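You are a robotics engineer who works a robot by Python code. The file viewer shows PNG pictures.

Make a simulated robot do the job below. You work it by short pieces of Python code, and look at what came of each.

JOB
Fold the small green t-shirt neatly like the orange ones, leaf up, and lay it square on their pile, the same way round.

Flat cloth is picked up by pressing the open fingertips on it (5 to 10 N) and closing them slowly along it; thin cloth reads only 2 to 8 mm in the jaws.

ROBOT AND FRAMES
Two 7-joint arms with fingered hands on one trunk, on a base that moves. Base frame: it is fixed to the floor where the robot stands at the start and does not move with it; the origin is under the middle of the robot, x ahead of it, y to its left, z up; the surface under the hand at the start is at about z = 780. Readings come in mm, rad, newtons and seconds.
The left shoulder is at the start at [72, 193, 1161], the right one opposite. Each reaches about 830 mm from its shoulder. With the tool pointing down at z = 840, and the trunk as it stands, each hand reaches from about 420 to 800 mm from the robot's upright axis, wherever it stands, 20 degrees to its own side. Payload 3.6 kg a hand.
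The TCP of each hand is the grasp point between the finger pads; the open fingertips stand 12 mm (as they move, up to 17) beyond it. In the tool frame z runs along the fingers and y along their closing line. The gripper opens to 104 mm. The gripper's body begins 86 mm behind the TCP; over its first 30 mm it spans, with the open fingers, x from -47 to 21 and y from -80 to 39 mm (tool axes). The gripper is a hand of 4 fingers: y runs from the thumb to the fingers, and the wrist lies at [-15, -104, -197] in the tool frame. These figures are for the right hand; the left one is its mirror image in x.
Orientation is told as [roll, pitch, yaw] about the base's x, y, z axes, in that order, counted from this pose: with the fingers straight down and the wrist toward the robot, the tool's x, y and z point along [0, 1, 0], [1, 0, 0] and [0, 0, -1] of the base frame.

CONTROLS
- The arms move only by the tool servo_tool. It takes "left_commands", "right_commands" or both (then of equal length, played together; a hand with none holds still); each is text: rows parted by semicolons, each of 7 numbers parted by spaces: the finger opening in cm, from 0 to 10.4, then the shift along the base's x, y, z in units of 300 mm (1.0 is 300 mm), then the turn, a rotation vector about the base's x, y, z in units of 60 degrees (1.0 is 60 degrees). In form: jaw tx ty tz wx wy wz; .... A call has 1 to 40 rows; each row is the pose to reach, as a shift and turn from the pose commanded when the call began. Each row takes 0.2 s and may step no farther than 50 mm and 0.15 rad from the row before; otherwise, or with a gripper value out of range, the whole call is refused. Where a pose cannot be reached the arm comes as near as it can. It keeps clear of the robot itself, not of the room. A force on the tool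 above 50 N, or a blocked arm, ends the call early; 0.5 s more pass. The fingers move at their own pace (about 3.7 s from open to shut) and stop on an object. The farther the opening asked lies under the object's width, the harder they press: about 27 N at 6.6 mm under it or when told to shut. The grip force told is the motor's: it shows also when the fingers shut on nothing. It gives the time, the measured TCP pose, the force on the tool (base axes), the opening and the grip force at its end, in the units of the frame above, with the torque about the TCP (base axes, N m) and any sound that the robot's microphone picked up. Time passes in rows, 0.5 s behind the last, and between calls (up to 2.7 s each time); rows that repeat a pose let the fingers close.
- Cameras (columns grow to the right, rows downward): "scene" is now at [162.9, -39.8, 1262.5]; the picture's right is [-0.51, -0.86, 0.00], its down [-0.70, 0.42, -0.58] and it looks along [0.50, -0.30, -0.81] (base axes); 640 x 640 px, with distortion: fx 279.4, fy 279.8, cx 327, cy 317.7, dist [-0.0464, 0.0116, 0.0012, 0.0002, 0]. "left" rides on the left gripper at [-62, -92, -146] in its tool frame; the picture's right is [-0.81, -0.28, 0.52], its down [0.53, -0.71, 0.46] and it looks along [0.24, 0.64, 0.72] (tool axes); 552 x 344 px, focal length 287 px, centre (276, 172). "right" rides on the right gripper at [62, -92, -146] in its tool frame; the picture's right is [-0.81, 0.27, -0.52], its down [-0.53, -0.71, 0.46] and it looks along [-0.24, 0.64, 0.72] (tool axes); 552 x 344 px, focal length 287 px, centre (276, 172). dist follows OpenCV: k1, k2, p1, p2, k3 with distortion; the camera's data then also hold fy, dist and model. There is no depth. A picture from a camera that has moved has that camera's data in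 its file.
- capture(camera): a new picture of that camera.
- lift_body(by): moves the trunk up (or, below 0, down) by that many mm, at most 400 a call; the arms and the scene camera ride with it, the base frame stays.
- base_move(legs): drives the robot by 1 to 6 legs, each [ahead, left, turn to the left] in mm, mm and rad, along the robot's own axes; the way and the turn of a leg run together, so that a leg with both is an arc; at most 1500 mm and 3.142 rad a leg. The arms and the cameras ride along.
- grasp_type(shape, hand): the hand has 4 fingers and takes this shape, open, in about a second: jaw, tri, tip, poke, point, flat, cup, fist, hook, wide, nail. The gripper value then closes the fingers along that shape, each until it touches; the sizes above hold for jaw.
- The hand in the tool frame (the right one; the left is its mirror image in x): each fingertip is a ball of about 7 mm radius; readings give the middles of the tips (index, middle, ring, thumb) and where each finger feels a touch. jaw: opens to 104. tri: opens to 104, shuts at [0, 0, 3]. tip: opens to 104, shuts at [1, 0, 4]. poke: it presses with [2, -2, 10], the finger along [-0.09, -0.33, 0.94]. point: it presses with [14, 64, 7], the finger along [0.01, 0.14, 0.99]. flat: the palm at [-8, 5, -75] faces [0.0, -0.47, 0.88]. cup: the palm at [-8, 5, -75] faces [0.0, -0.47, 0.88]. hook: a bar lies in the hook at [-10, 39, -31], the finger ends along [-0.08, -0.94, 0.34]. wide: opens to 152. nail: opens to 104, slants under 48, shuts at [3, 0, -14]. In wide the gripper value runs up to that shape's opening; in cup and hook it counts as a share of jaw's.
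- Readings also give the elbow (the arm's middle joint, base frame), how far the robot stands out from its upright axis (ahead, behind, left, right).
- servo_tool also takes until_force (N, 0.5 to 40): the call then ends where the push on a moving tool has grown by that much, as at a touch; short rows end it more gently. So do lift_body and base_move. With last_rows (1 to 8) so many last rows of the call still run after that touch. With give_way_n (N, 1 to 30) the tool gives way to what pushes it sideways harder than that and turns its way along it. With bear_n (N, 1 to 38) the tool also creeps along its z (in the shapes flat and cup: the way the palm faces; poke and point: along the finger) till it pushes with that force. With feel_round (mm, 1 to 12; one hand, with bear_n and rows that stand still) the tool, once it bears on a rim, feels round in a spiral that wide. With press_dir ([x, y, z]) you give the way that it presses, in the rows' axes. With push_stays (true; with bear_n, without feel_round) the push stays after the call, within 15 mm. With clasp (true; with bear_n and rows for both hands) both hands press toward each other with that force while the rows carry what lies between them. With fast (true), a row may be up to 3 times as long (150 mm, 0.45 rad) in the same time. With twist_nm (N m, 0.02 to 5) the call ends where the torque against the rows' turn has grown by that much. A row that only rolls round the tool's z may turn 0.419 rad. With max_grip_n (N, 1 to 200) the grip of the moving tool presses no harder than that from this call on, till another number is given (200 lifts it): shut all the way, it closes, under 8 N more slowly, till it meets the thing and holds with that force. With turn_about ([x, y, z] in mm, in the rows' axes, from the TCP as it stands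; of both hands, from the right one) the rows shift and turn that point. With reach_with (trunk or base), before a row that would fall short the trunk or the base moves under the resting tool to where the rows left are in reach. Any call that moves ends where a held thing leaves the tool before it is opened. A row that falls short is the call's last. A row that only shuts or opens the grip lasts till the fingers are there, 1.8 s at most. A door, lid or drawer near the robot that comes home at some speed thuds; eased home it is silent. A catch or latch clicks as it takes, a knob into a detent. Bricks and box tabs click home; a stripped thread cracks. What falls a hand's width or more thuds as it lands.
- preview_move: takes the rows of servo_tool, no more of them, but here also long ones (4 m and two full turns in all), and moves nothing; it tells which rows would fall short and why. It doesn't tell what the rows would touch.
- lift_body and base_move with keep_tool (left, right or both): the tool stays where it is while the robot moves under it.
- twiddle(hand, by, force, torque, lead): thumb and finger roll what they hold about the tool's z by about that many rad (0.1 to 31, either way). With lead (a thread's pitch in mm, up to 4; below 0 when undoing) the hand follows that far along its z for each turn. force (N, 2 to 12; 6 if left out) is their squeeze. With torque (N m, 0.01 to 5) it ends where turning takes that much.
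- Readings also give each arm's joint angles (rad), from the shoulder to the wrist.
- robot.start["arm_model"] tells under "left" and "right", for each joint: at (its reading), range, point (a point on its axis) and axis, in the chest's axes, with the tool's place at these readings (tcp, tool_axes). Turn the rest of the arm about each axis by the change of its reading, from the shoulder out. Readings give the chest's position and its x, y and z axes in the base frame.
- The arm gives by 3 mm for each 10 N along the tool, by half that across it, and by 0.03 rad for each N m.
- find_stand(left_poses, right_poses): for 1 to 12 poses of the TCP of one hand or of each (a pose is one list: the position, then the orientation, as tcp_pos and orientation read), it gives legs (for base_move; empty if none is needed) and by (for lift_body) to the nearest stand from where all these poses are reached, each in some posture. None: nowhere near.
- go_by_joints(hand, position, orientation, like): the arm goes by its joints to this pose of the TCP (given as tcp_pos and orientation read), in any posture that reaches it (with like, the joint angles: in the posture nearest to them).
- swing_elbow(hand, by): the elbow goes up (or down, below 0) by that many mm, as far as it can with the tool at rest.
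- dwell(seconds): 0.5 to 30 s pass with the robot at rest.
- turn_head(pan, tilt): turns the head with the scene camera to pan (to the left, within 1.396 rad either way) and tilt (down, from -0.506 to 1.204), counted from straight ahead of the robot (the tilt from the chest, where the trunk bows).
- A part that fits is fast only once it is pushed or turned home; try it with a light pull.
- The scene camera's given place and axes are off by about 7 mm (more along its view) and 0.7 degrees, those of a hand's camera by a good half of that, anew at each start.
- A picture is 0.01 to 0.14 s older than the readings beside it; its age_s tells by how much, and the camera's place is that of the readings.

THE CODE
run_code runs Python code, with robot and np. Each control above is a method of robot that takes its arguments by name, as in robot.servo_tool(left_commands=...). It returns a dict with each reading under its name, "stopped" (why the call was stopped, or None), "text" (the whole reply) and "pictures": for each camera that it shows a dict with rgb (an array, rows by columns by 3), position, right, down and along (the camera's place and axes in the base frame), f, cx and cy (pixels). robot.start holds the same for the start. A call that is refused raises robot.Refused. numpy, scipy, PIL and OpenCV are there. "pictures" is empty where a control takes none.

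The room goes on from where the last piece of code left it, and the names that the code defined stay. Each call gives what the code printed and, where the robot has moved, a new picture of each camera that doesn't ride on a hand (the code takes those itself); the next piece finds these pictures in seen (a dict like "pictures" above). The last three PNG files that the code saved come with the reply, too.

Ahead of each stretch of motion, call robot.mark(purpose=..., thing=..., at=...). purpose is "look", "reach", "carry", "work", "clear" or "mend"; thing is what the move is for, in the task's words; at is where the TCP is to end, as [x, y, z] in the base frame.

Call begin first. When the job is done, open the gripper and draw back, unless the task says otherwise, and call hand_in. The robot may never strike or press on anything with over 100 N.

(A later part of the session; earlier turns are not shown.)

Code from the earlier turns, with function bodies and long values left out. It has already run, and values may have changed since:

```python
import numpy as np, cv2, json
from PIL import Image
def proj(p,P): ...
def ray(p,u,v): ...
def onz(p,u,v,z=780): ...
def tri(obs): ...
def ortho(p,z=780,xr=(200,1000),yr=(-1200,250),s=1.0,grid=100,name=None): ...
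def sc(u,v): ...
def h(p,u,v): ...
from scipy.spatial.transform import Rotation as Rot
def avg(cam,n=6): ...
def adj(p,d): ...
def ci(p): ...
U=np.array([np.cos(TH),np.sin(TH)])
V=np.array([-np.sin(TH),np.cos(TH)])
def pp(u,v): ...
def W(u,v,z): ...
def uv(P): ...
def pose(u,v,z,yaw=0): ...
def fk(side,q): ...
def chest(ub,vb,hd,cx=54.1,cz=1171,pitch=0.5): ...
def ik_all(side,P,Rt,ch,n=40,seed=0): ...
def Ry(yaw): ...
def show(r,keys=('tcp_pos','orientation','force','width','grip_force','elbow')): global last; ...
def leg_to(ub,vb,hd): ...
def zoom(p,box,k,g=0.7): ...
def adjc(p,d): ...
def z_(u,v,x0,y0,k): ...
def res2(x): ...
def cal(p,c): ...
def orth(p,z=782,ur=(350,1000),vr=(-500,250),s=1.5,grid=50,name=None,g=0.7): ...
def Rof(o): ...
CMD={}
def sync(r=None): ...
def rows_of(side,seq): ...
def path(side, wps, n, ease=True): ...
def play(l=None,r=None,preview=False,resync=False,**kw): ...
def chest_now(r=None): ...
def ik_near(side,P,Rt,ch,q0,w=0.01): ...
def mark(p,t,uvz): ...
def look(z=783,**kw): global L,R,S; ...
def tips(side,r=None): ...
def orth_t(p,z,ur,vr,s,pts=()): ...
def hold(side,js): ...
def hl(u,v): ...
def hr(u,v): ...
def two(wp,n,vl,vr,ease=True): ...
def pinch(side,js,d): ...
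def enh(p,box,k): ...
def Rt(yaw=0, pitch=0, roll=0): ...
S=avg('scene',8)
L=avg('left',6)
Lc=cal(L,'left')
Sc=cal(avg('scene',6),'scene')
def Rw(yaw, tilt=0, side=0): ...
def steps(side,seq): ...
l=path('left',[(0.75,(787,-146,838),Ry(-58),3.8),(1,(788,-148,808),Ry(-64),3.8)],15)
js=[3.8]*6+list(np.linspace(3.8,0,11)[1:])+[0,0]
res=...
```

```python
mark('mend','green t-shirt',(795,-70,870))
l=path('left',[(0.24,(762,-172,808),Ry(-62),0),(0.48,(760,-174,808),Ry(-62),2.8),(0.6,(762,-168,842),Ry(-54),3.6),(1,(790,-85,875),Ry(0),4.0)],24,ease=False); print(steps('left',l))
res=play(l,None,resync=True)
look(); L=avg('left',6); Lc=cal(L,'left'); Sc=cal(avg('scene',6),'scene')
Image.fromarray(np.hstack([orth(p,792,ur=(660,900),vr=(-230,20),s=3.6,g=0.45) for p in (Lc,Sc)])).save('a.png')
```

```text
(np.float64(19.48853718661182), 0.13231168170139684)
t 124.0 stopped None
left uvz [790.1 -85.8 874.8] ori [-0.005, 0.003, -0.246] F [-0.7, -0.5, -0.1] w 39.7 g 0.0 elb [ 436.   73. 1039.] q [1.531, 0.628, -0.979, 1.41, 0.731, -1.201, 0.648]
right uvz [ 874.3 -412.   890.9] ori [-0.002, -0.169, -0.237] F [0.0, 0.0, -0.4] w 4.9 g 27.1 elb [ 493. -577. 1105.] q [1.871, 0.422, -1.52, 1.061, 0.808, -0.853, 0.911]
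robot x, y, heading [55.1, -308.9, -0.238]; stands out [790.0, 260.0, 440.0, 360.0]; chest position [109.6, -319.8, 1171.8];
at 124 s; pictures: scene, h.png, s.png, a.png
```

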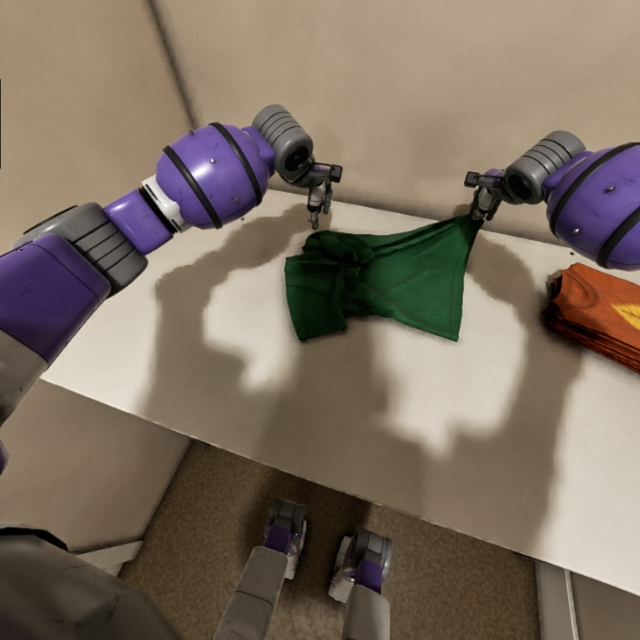

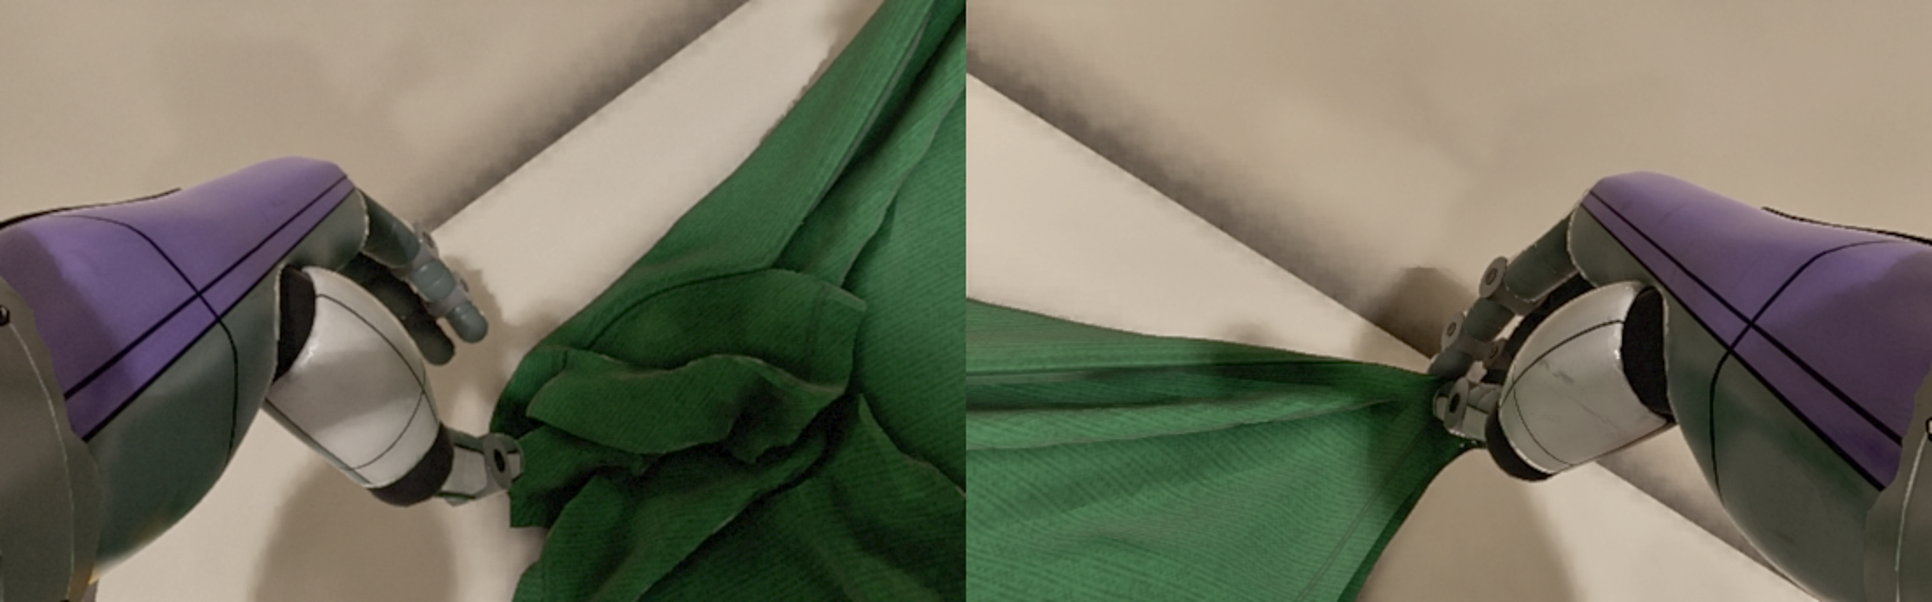

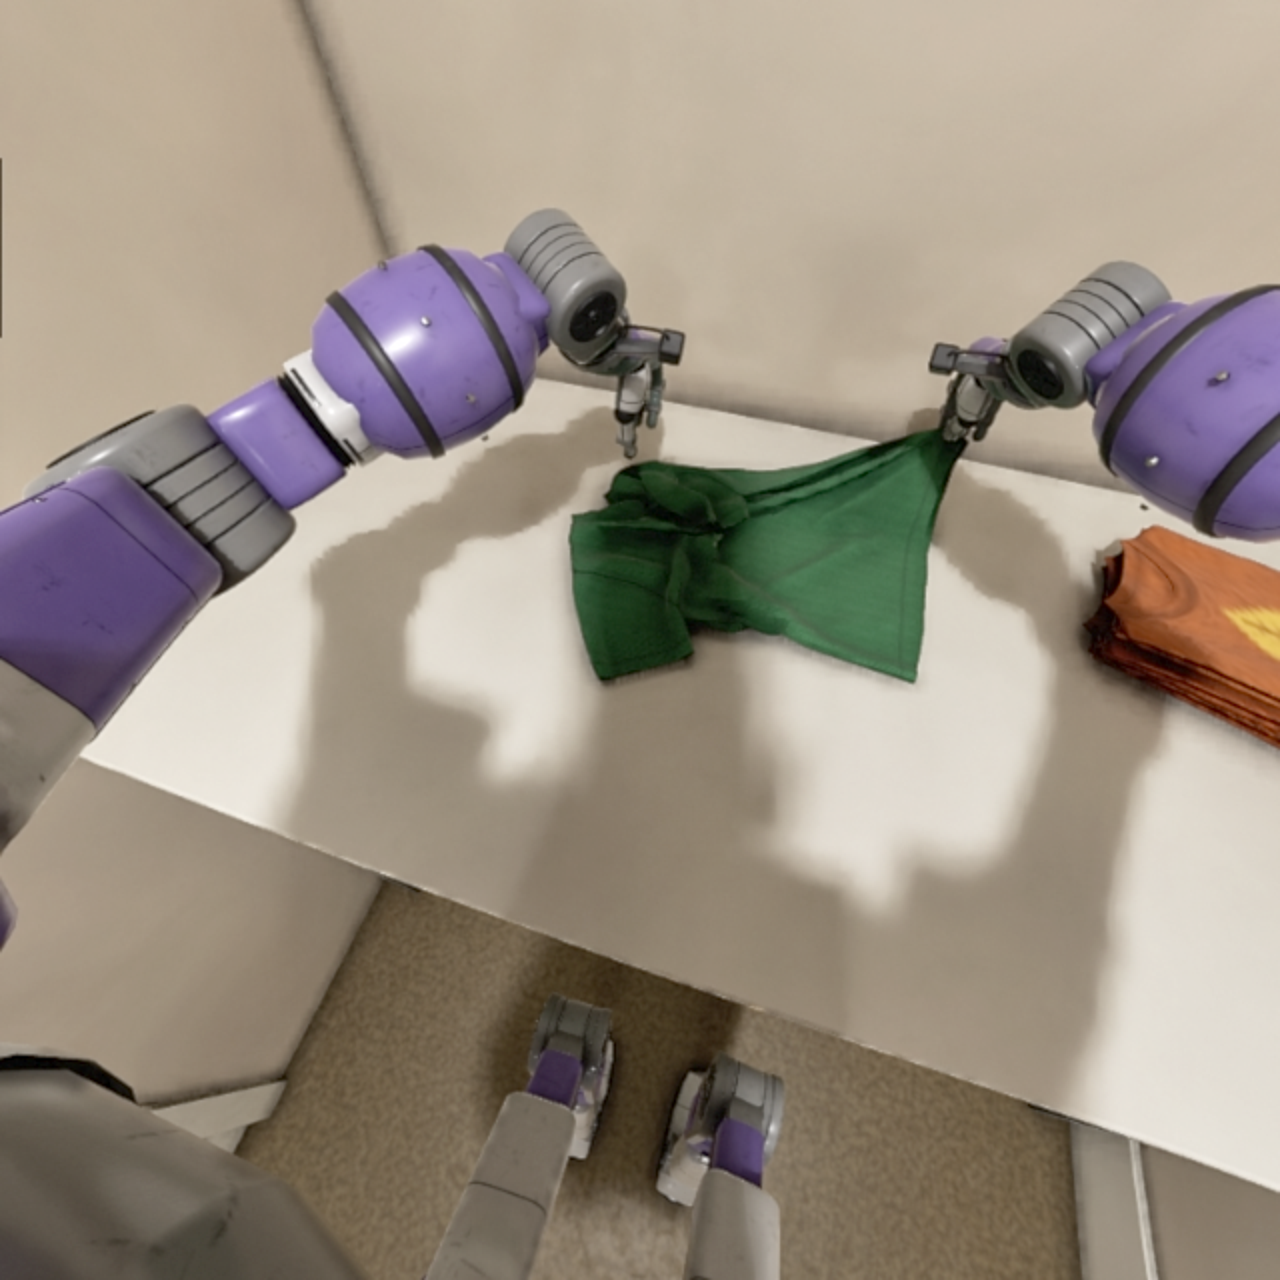

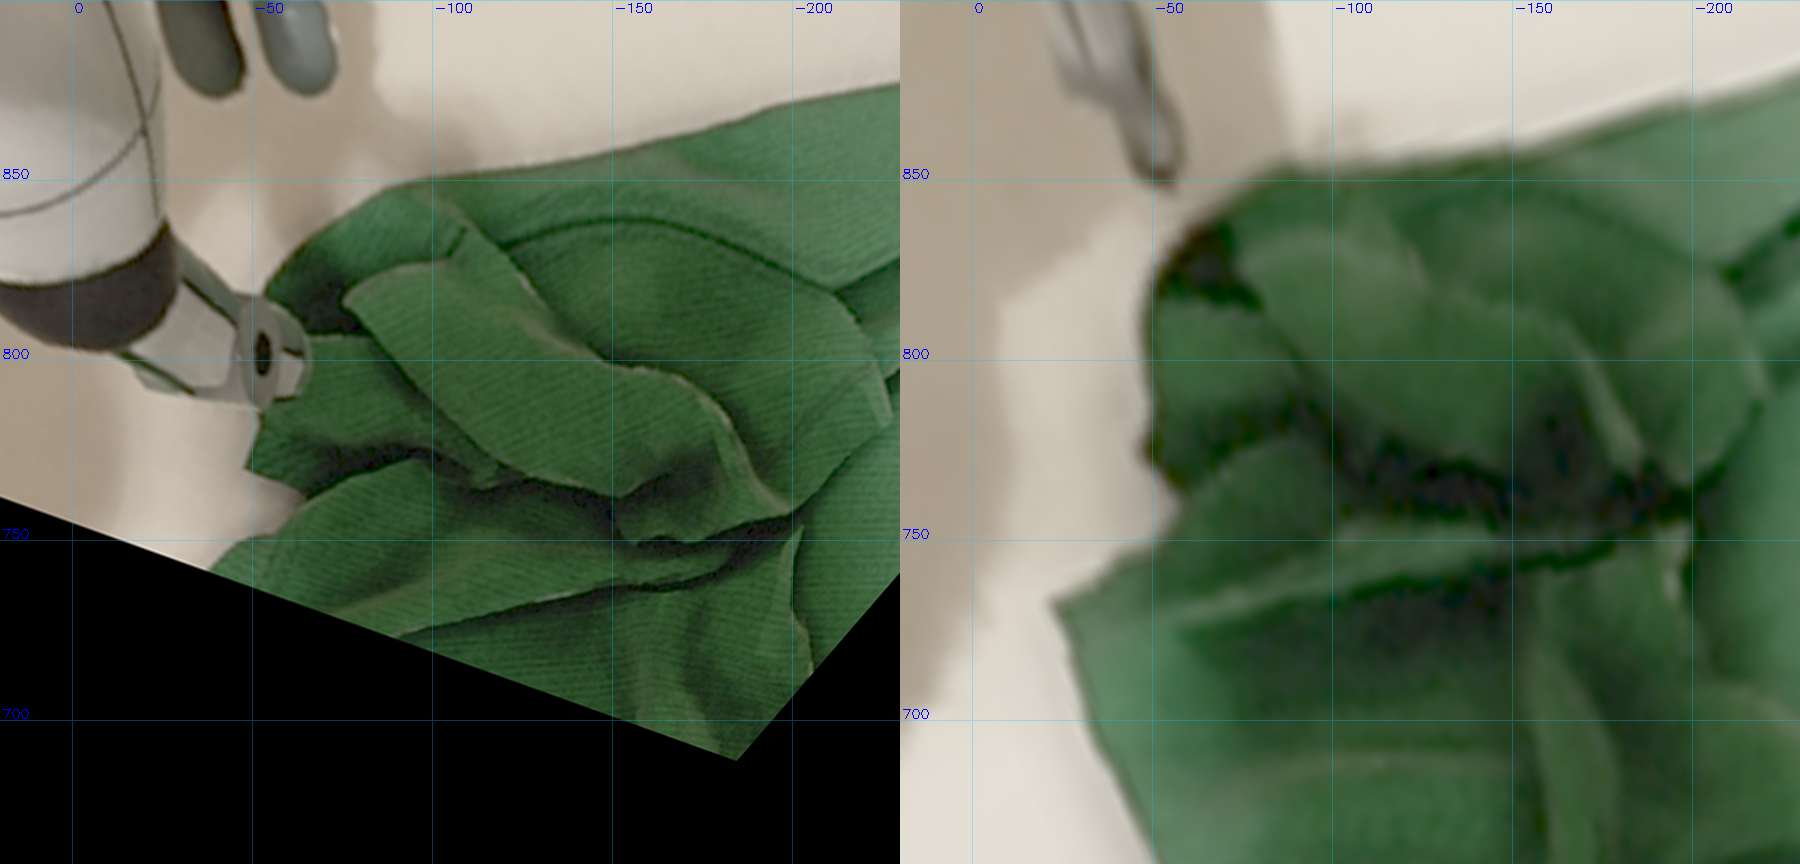

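```python
mark('mend','green t-shirt',(807,-60,795))
play(path('left',[(0.6,(806,-61,838),Ry(0),4.2),(1,(807,-60,805),Ry(0),4.2)],7),None)
js=[4.2]*5+list(np.linspace(4.2,0,12)[1:])+[0,0]
res=play(hold('left',js),None,bear_n=7,resync=True)
print(res['left_fingertips'])
if not res['stopped']:
    mark('mend','green t-shirt',(775,-35,930))
    l=path('left',[(0.3,(806,-55,830),Ry(0),0),(1,(775,-35,935),Ry(0),0)],10)
    r=path('right',[(0.3,(850,-416,910),Rt(0,8),0),(1,(780,-425,990),Ry(0),0)],10)
    res=play(l,r,resync=True)
look(); enh(avg('scene'),(235,140,515,380),6).save('b.png')
```

```text
t 125.9 stopped None
left uvz [807.  -60.5 804.9] ori [0.0, -0.004, -0.239] F [-0.7, -0.4, 0.8] w 41.2 g 0.1 elb [ 434.   62. 1021.] q [1.471, 0.59, -1.019, 1.197, 0.714, -0.986, 0.578]
right uvz [ 874.3 -411.9  890.8] ori [-0.002, -0.169, -0.237] F [0.1, 0.1, -0.4] w 4.9 g 27.2 elb [ 493. -577. 1105.] q [1.871, 0.422, -1.52, 1.063, 0.808, -0.855, 0.911]
robot x, y, heading [55.1, -308.8, -0.238]; stands out [790.0, 260.0, 420.0, 360.0]; chest position [109.6, -319.8, 1171.6]; 
t 132.4 stopped None
left uvz [807.7 -61.8 791.5] ori [0.0, -0.007, -0.243] F [-2.3, -1.9, 7.5] w 7.5 g 27.0 elb [ 434.   57. 1015.] q [1.456, 0.571, -1.021, 1.161, 0.703, -0.951, 0.569]
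right uvz [ 873.7 -412.4  891.5] ori [-0.002, -0.171, -0.237] F [-0.2, 0.3, -0.7] w 4.9 g 27.2 elb [ 493. -577. 1105.] q [1.871, 0.422, -1.52, 1.063, 0.808, -0.855, 0.911]
robot x, y, heading [55.1, -308.9, -0.238]; stands out [790.0, 260.0, 420.0, 360.0]; chest position [108.8, -320.0, 1171.6]; 
[[-2.9, 13.4, 2.9], [12.0, 9.2, 3.5], [27.3, 7.3, 0.6], [-0.1, -3.1, -0.4]]
t 134.9 stopped None
left uvz [774.3 -33.  929.8] ori [0.002, 0.007, -0.239] F [-0.8, -0.7, -0.3] w 5.2 g 27.3 elb [ 420.  111. 1067.] q [1.592, 0.775, -0.935, 1.506, 0.859, -1.279, 0.583]
right uvz [ 780.6 -424.8  989.2] ori [0.0, 0.003, -0.244] F [-0.2, 0.2, -0.7] w 3.8 g 27.0 elb [ 469. -639. 1159.] q [2.046, 0.642, -1.456, 1.51, 1.044, -1.26, 0.925]
robot x, y, heading [55.1, -308.8, -0.238]; stands out [700.0, 260.0, 470.0, 430.0]; chest position [109.7, -319.8, 1171.8];
at 136 s; pictures: scene, h.png, s.png, b.png
```

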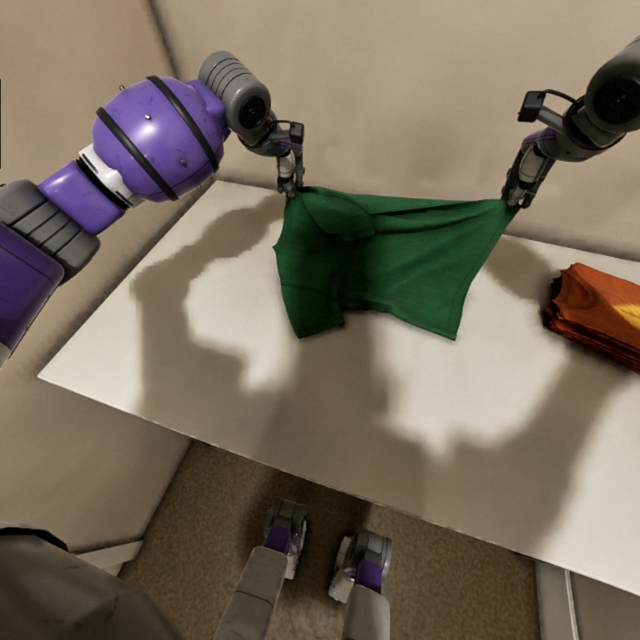

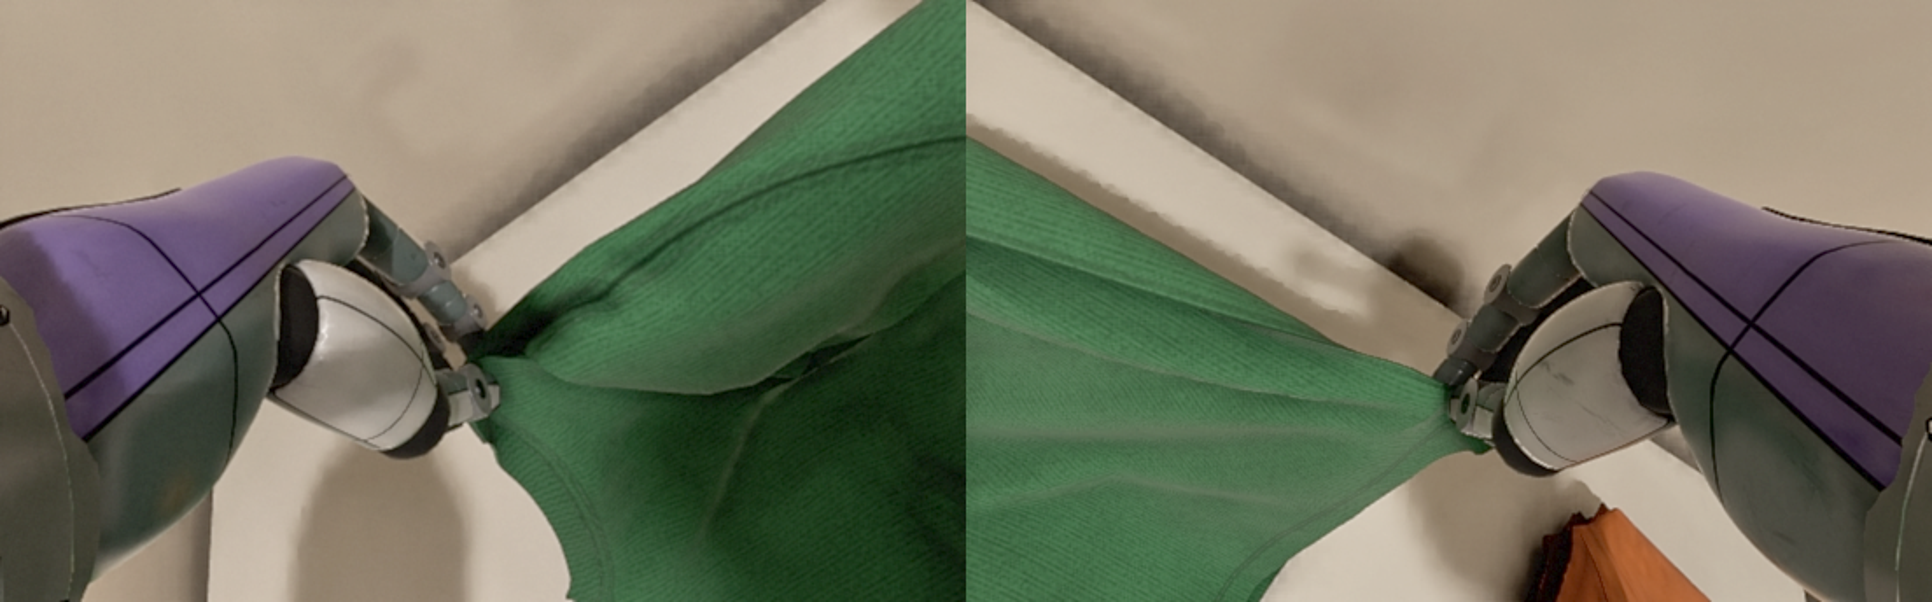

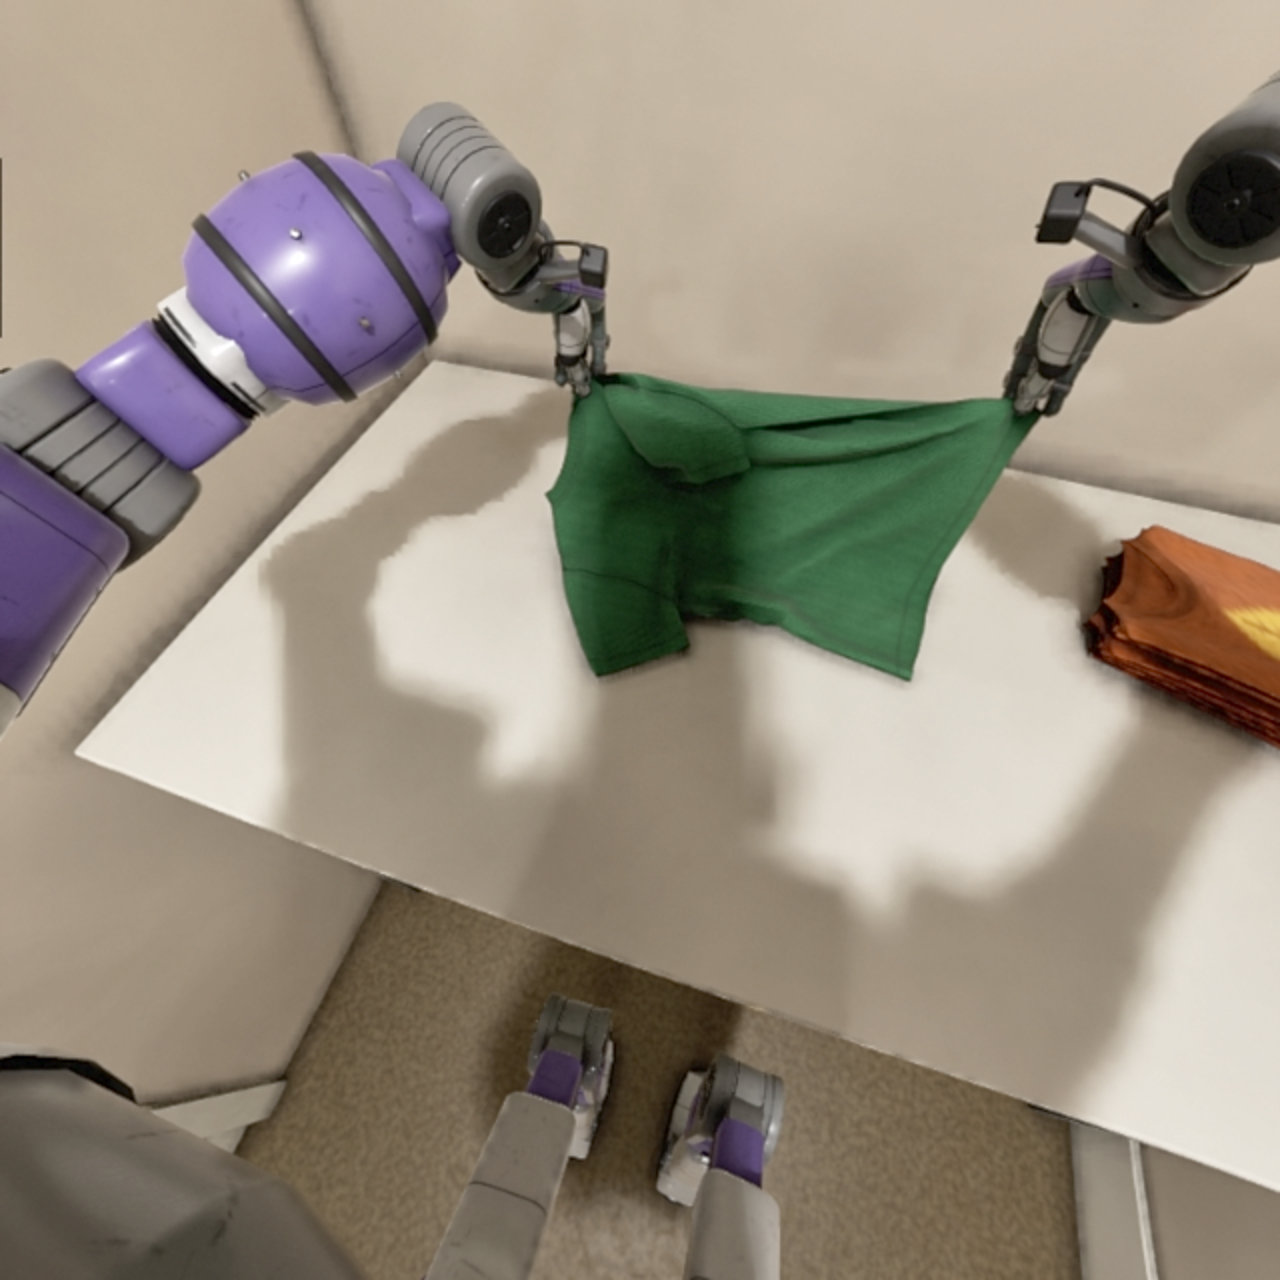

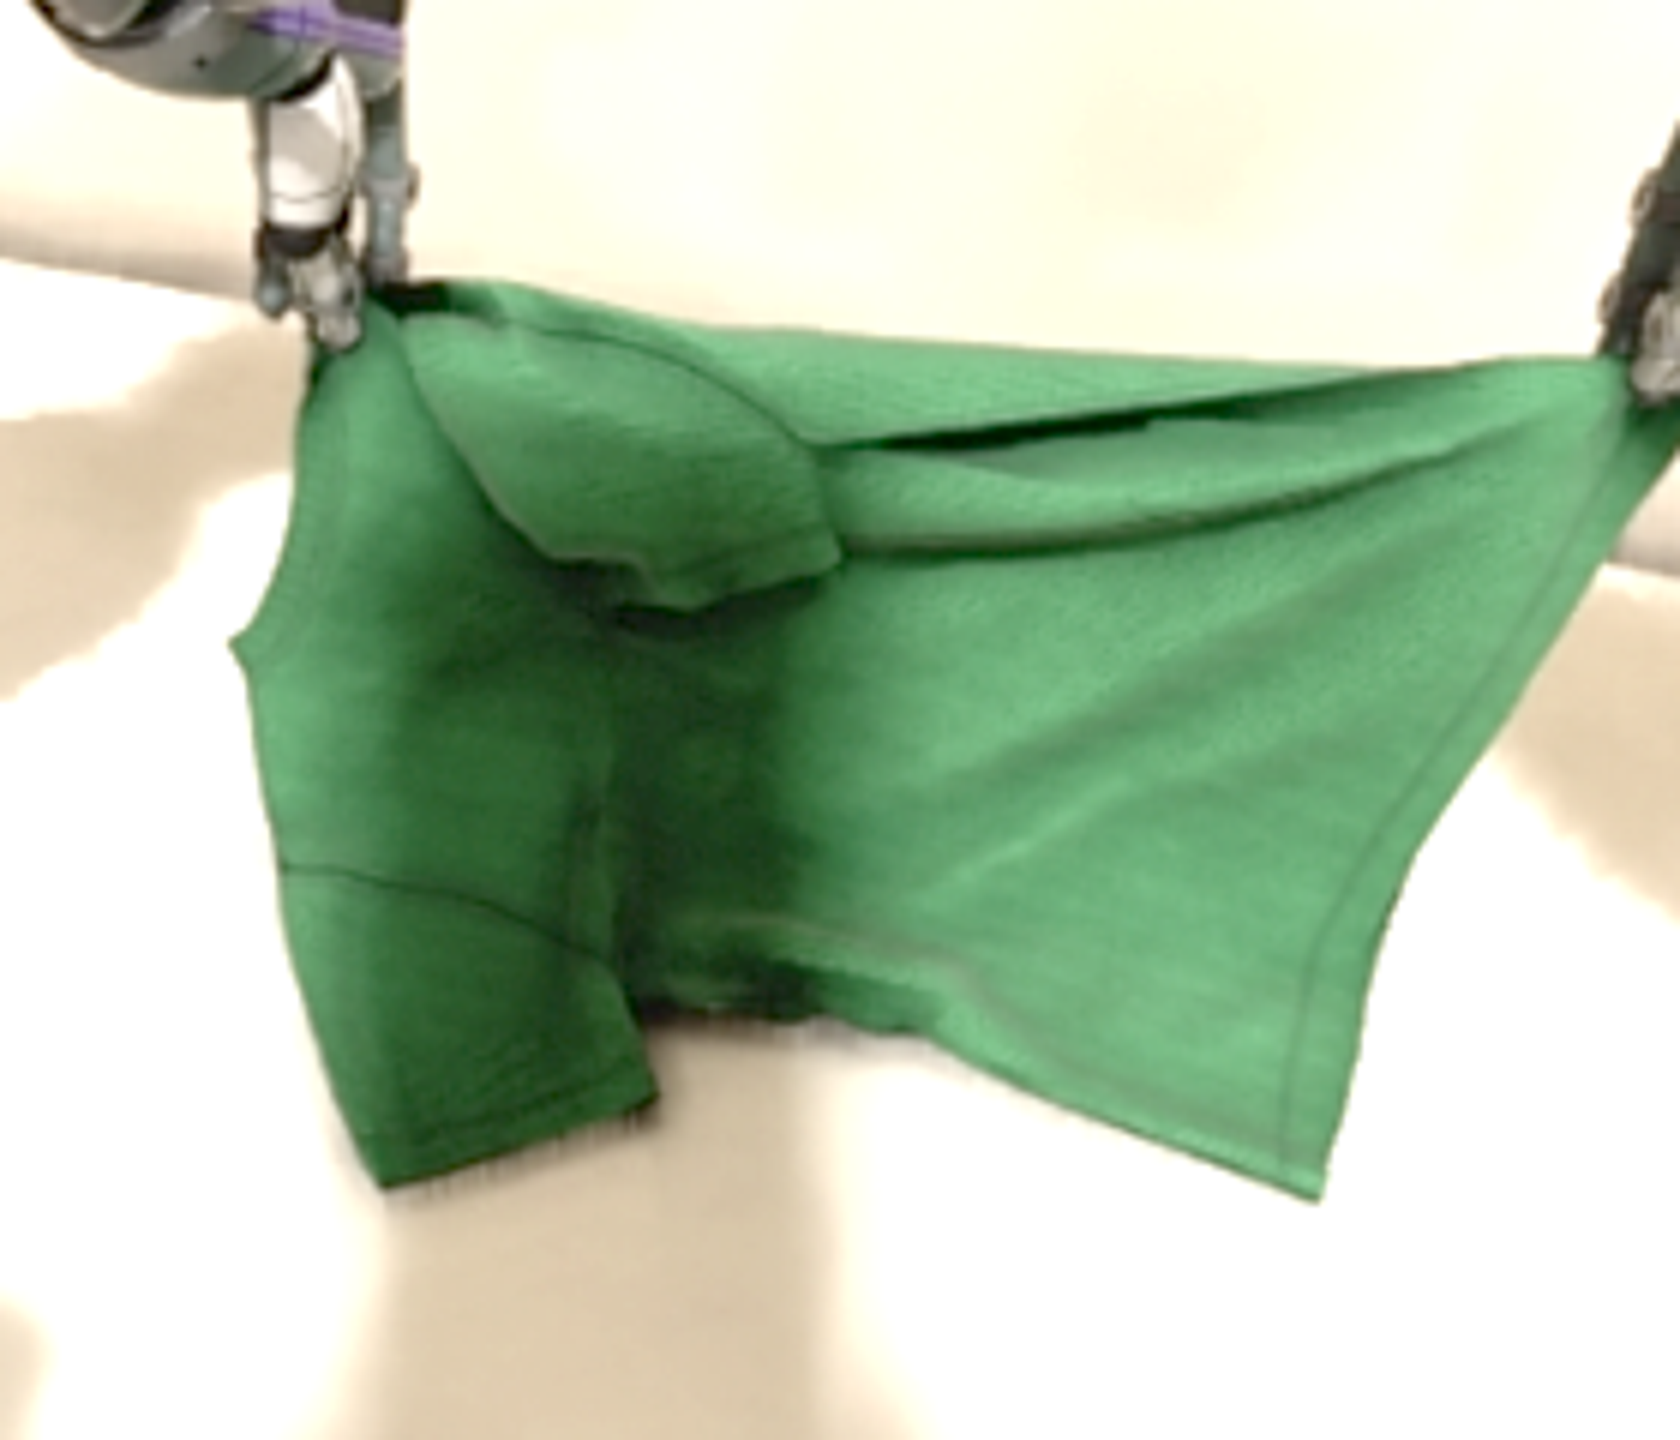

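```python
mark('mend','green t-shirt',(525,-22,1140))
l=path('left',[(0.15,(765,-24,975),Ry(0),0),(0.5,(700,-22,1115),Ry(0),0),(1,(530,-22,1140),Ry(0),0)],18)
r=path('right',[(0.15,(767,-430,1040),Ry(0),0),(0.5,(700,-431,1183),Ry(0),0),(1,(530,-431,1208),Ry(0),0)],18)
print(steps('left',l),steps('right',r))
play(l,r,preview=True)
```

```text
(np.float64(36.763803540780415), 0.0026229760104202865) (np.float64(37.12911482446829), 0.0010882941192546592)
every row is in reach
left fingertips at the last pose, as now bent (base frame): [[520.0, -159.0, 1137.0], [522.0, -139.0, 1138.0], [521.0, -123.0, 1141.0], [506.0, -150.0, 1141.0]]
right fingertips at the last pose, as now bent (base frame): [[420.0, -542.0, 1205.0], [419.0, -559.0, 1204.0], [408.0, -573.0, 1207.0], [412.0, -549.0, 1209.0]]
at 136 s; pictures: scene
```

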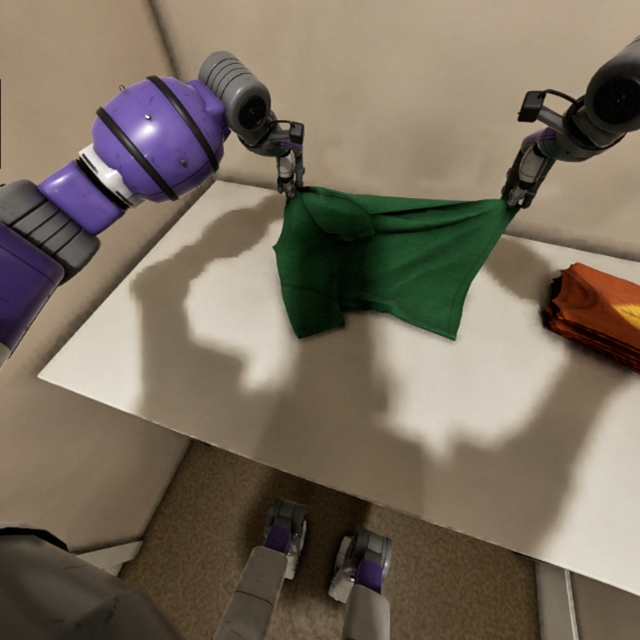

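```python
res=play(l,r)
look()
```

```text
t 139.7 stopped None
left uvz [ 529.8  -22.  1140.5] ori [0.005, -0.004, -0.239] F [-1.1, -1.3, -0.2] w 5.2 g 27.1 elb [ 316.  200. 1168.] q [1.916, 1.251, -0.658, 2.309, 1.489, -1.826, 0.935]
right uvz [ 530.2 -430.5 1207.8] ori [0.002, -0.002, -0.243] F [0.3, 1.3, -0.9] w 3.2 g 26.6 elb [ 385. -703. 1278.] q [2.583, 0.897, -1.206, 2.175, 1.649, -1.833, 1.276]
robot x, y, heading [55.1, -308.9, -0.238]; stands out [450.0, 260.0, 560.0, 490.0]; chest position [109.4, -319.8, 1172.3];
at 142 s; pictures: scene, h.png, s.png
```

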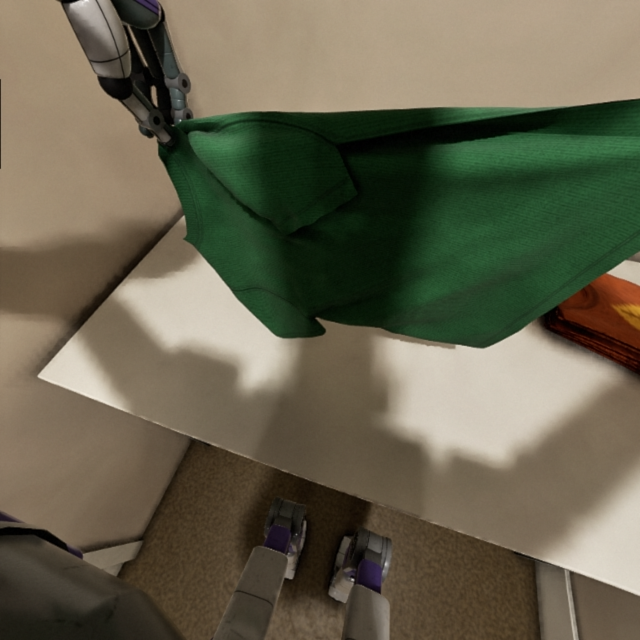

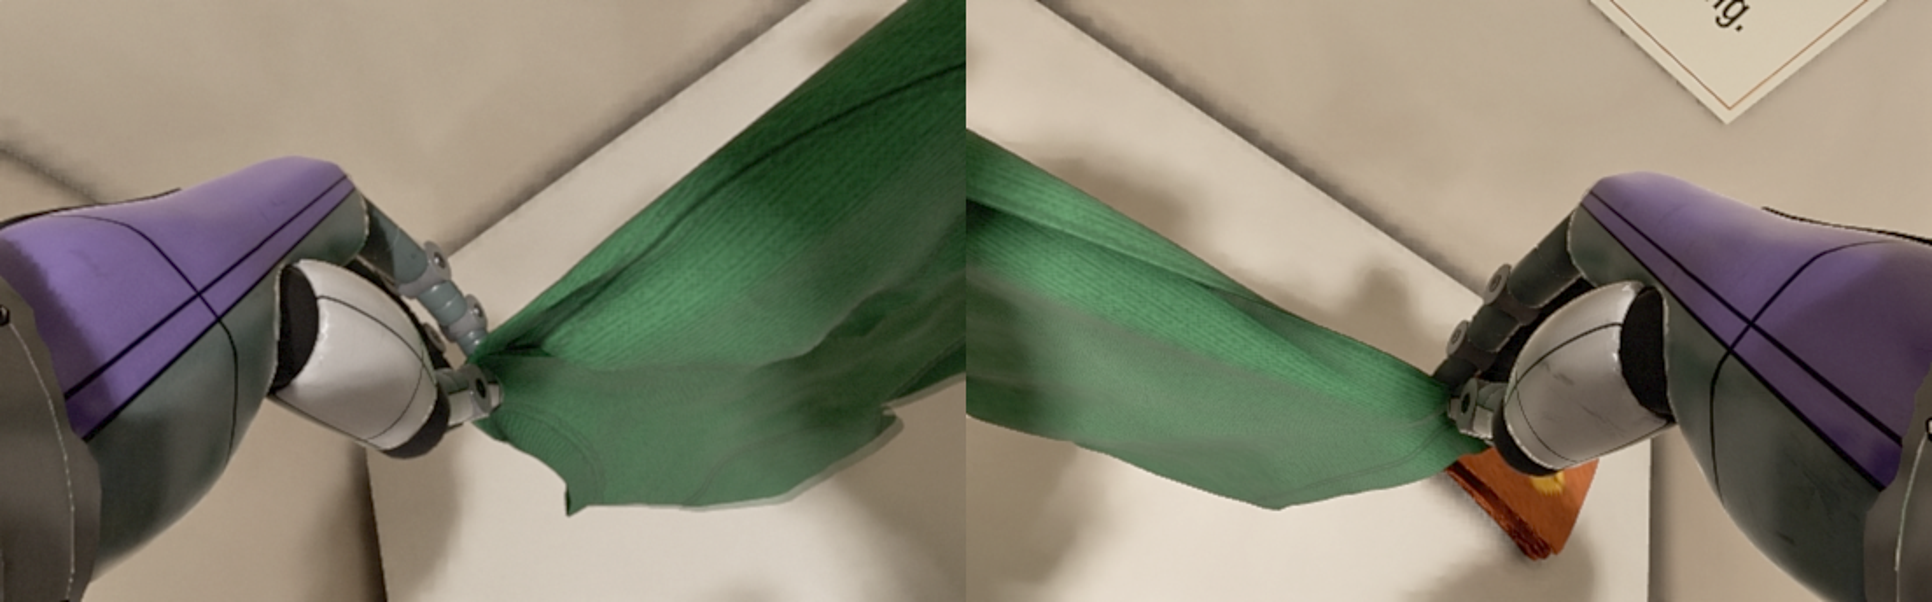

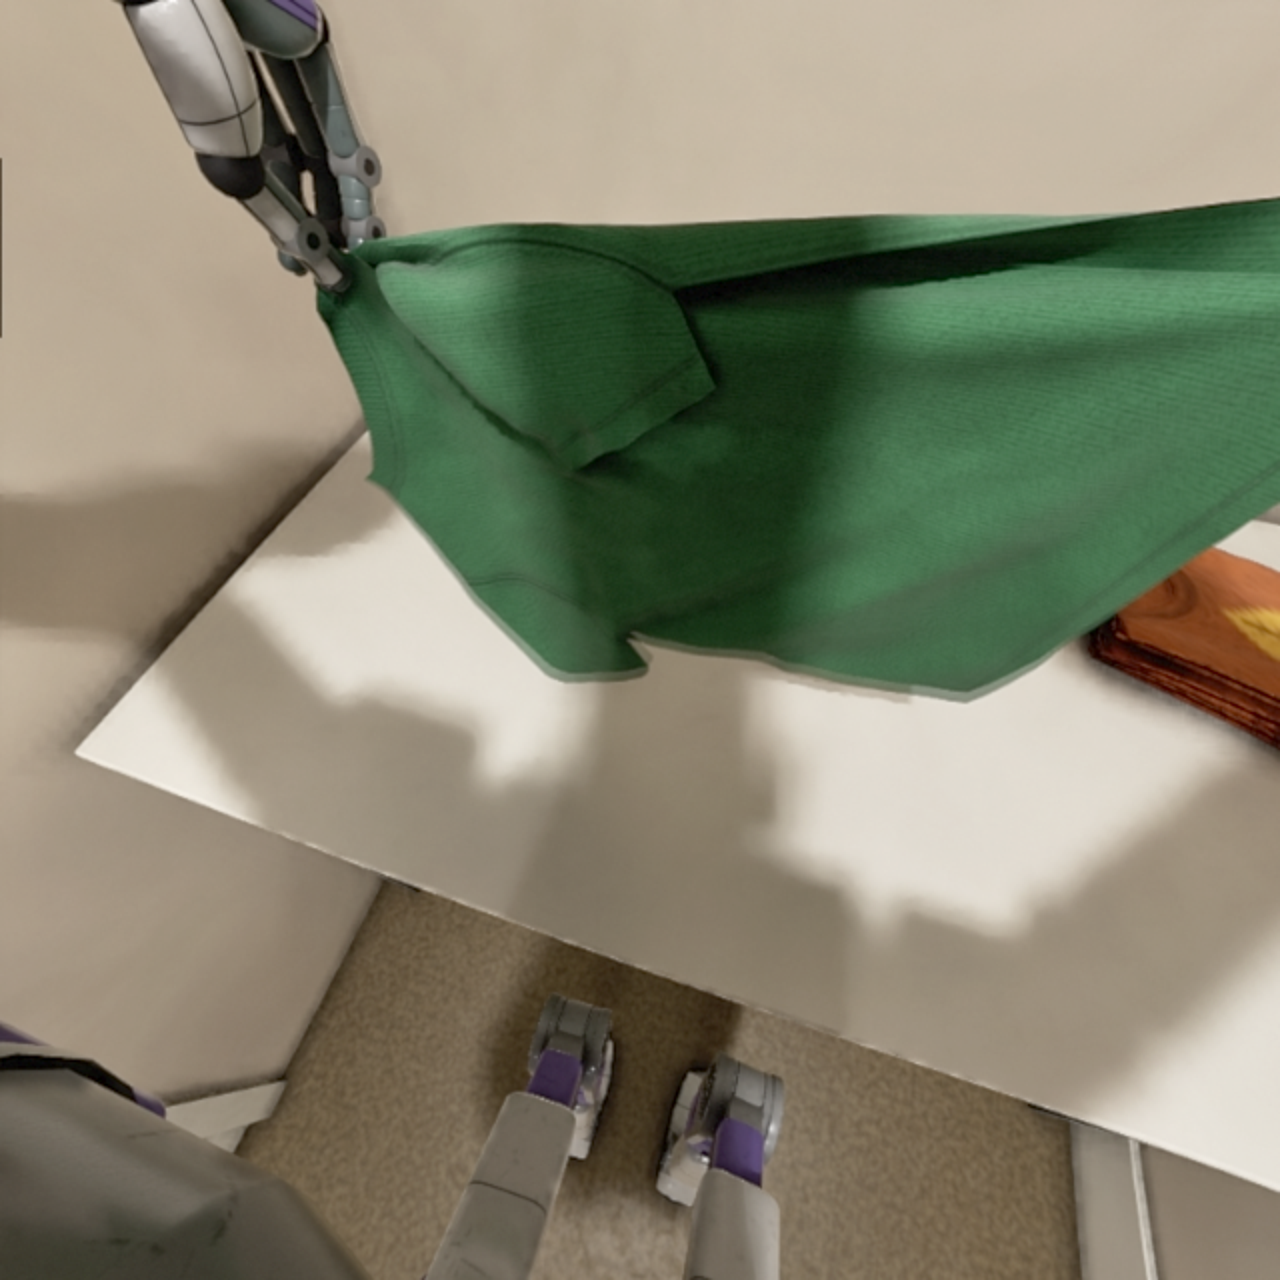

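```python
mark('work','green t-shirt',(785,-22,806))
show(robot.base_move(legs=[leg_to(40,-285,0)])); sync()
u0=(uv(CMD['left'][0])[0]+uv(CMD['right'][0])[0])/2; vl=uv(CMD['left'][0])[1]; print(u0,vl)
wl=[(0.08,u0+2,1116,0),(0.26,u0+68,1075,0),(0.52,u0+170,985,3),(0.78,u0+275,885,10),(1,788,806,15)]
wr=[(0.08,u0+2,1184,0),(0.26,u0+68,1143,0),(0.52,u0+172,1053,4),(0.78,u0+285,952,13),(1,832,853,24)]
l=path('left',[(f,(u,vl,z),Rt(0,p),0) for f,u,z,p in wl],28)
r=path('right',[(f,(u,vl-409,z),Rt(0,p),0) for f,u,z,p in wr],28)
t=robot.preview_move(left_commands=rows_of('left',l),right_commands=rows_of('right',r))['text']; print(t)
if t.startswith('every row'):
    res=play(l,r)
    look(); orth(cal(S,'scene'),786,ur=(400,950),vr=(-540,100),s=2,name='b.png')
```

```text
t 143.0 stopped None
left uvz [ 443.6  -21.6 1140.9] ori [0.004, -0.003, -0.244] F [-1.1, -2.0, -0.2] w 5.2 g 27.3 elb [ 232.  200. 1168.] q [1.916, 1.25, -0.658, 2.307, 1.489, -1.827, 0.934]
right uvz [ 441.9 -430.1 1208.5] ori [0.002, -0.002, -0.246] F [0.0, 1.5, -0.6] w 3.2 g 26.5 elb [ 297. -702. 1278.] q [2.583, 0.897, -1.206, 2.173, 1.651, -1.834, 1.274]
robot x, y, heading [-27.6, -285.6, -0.245]; stands out [450.0, 260.0, 560.0, 490.0]; chest position [24.8, -296.9, 1172.3]; 
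442.7374435713648 -21.61531912934996
every row is in reach
left fingertips at the last pose, as now bent (base frame): [[772.0, -222.0, 805.0], [774.0, -201.0, 805.0], [772.0, -185.0, 807.0], [759.0, -212.0, 805.0]]
right fingertips at the last pose, as now bent (base frame): [[715.0, -614.0, 853.0], [714.0, -632.0, 853.0], [703.0, -645.0, 853.0], [706.0, -621.0, 854.0]]
t 149.7 stopped None
left uvz [788.6 -22.  806.1] ori [-0.002, -0.258, -0.244] F [-0.7, -1.9, 0.1] w 5.5 g 27.5 elb [ 358.   47. 1023.] q [1.496, 0.536, -1.035, 0.915, 0.658, -0.59, 0.515]
right uvz [ 832.2 -430.4  852.6] ori [0.004, -0.414, -0.243] F [0.1, 1.4, -0.4] w 3.2 g 27.2 elb [ 401. -556. 1068.] q [1.747, 0.356, -1.529, 0.848, 0.41, -0.534, 1.176]
robot x, y, heading [-28.0, -285.6, -0.245]; stands out [830.0, 260.0, 400.0, 340.0]; chest position [25.4, -297.2, 1172.4];
at 150 s; pictures: scene, h.png, s.png, b.png
```

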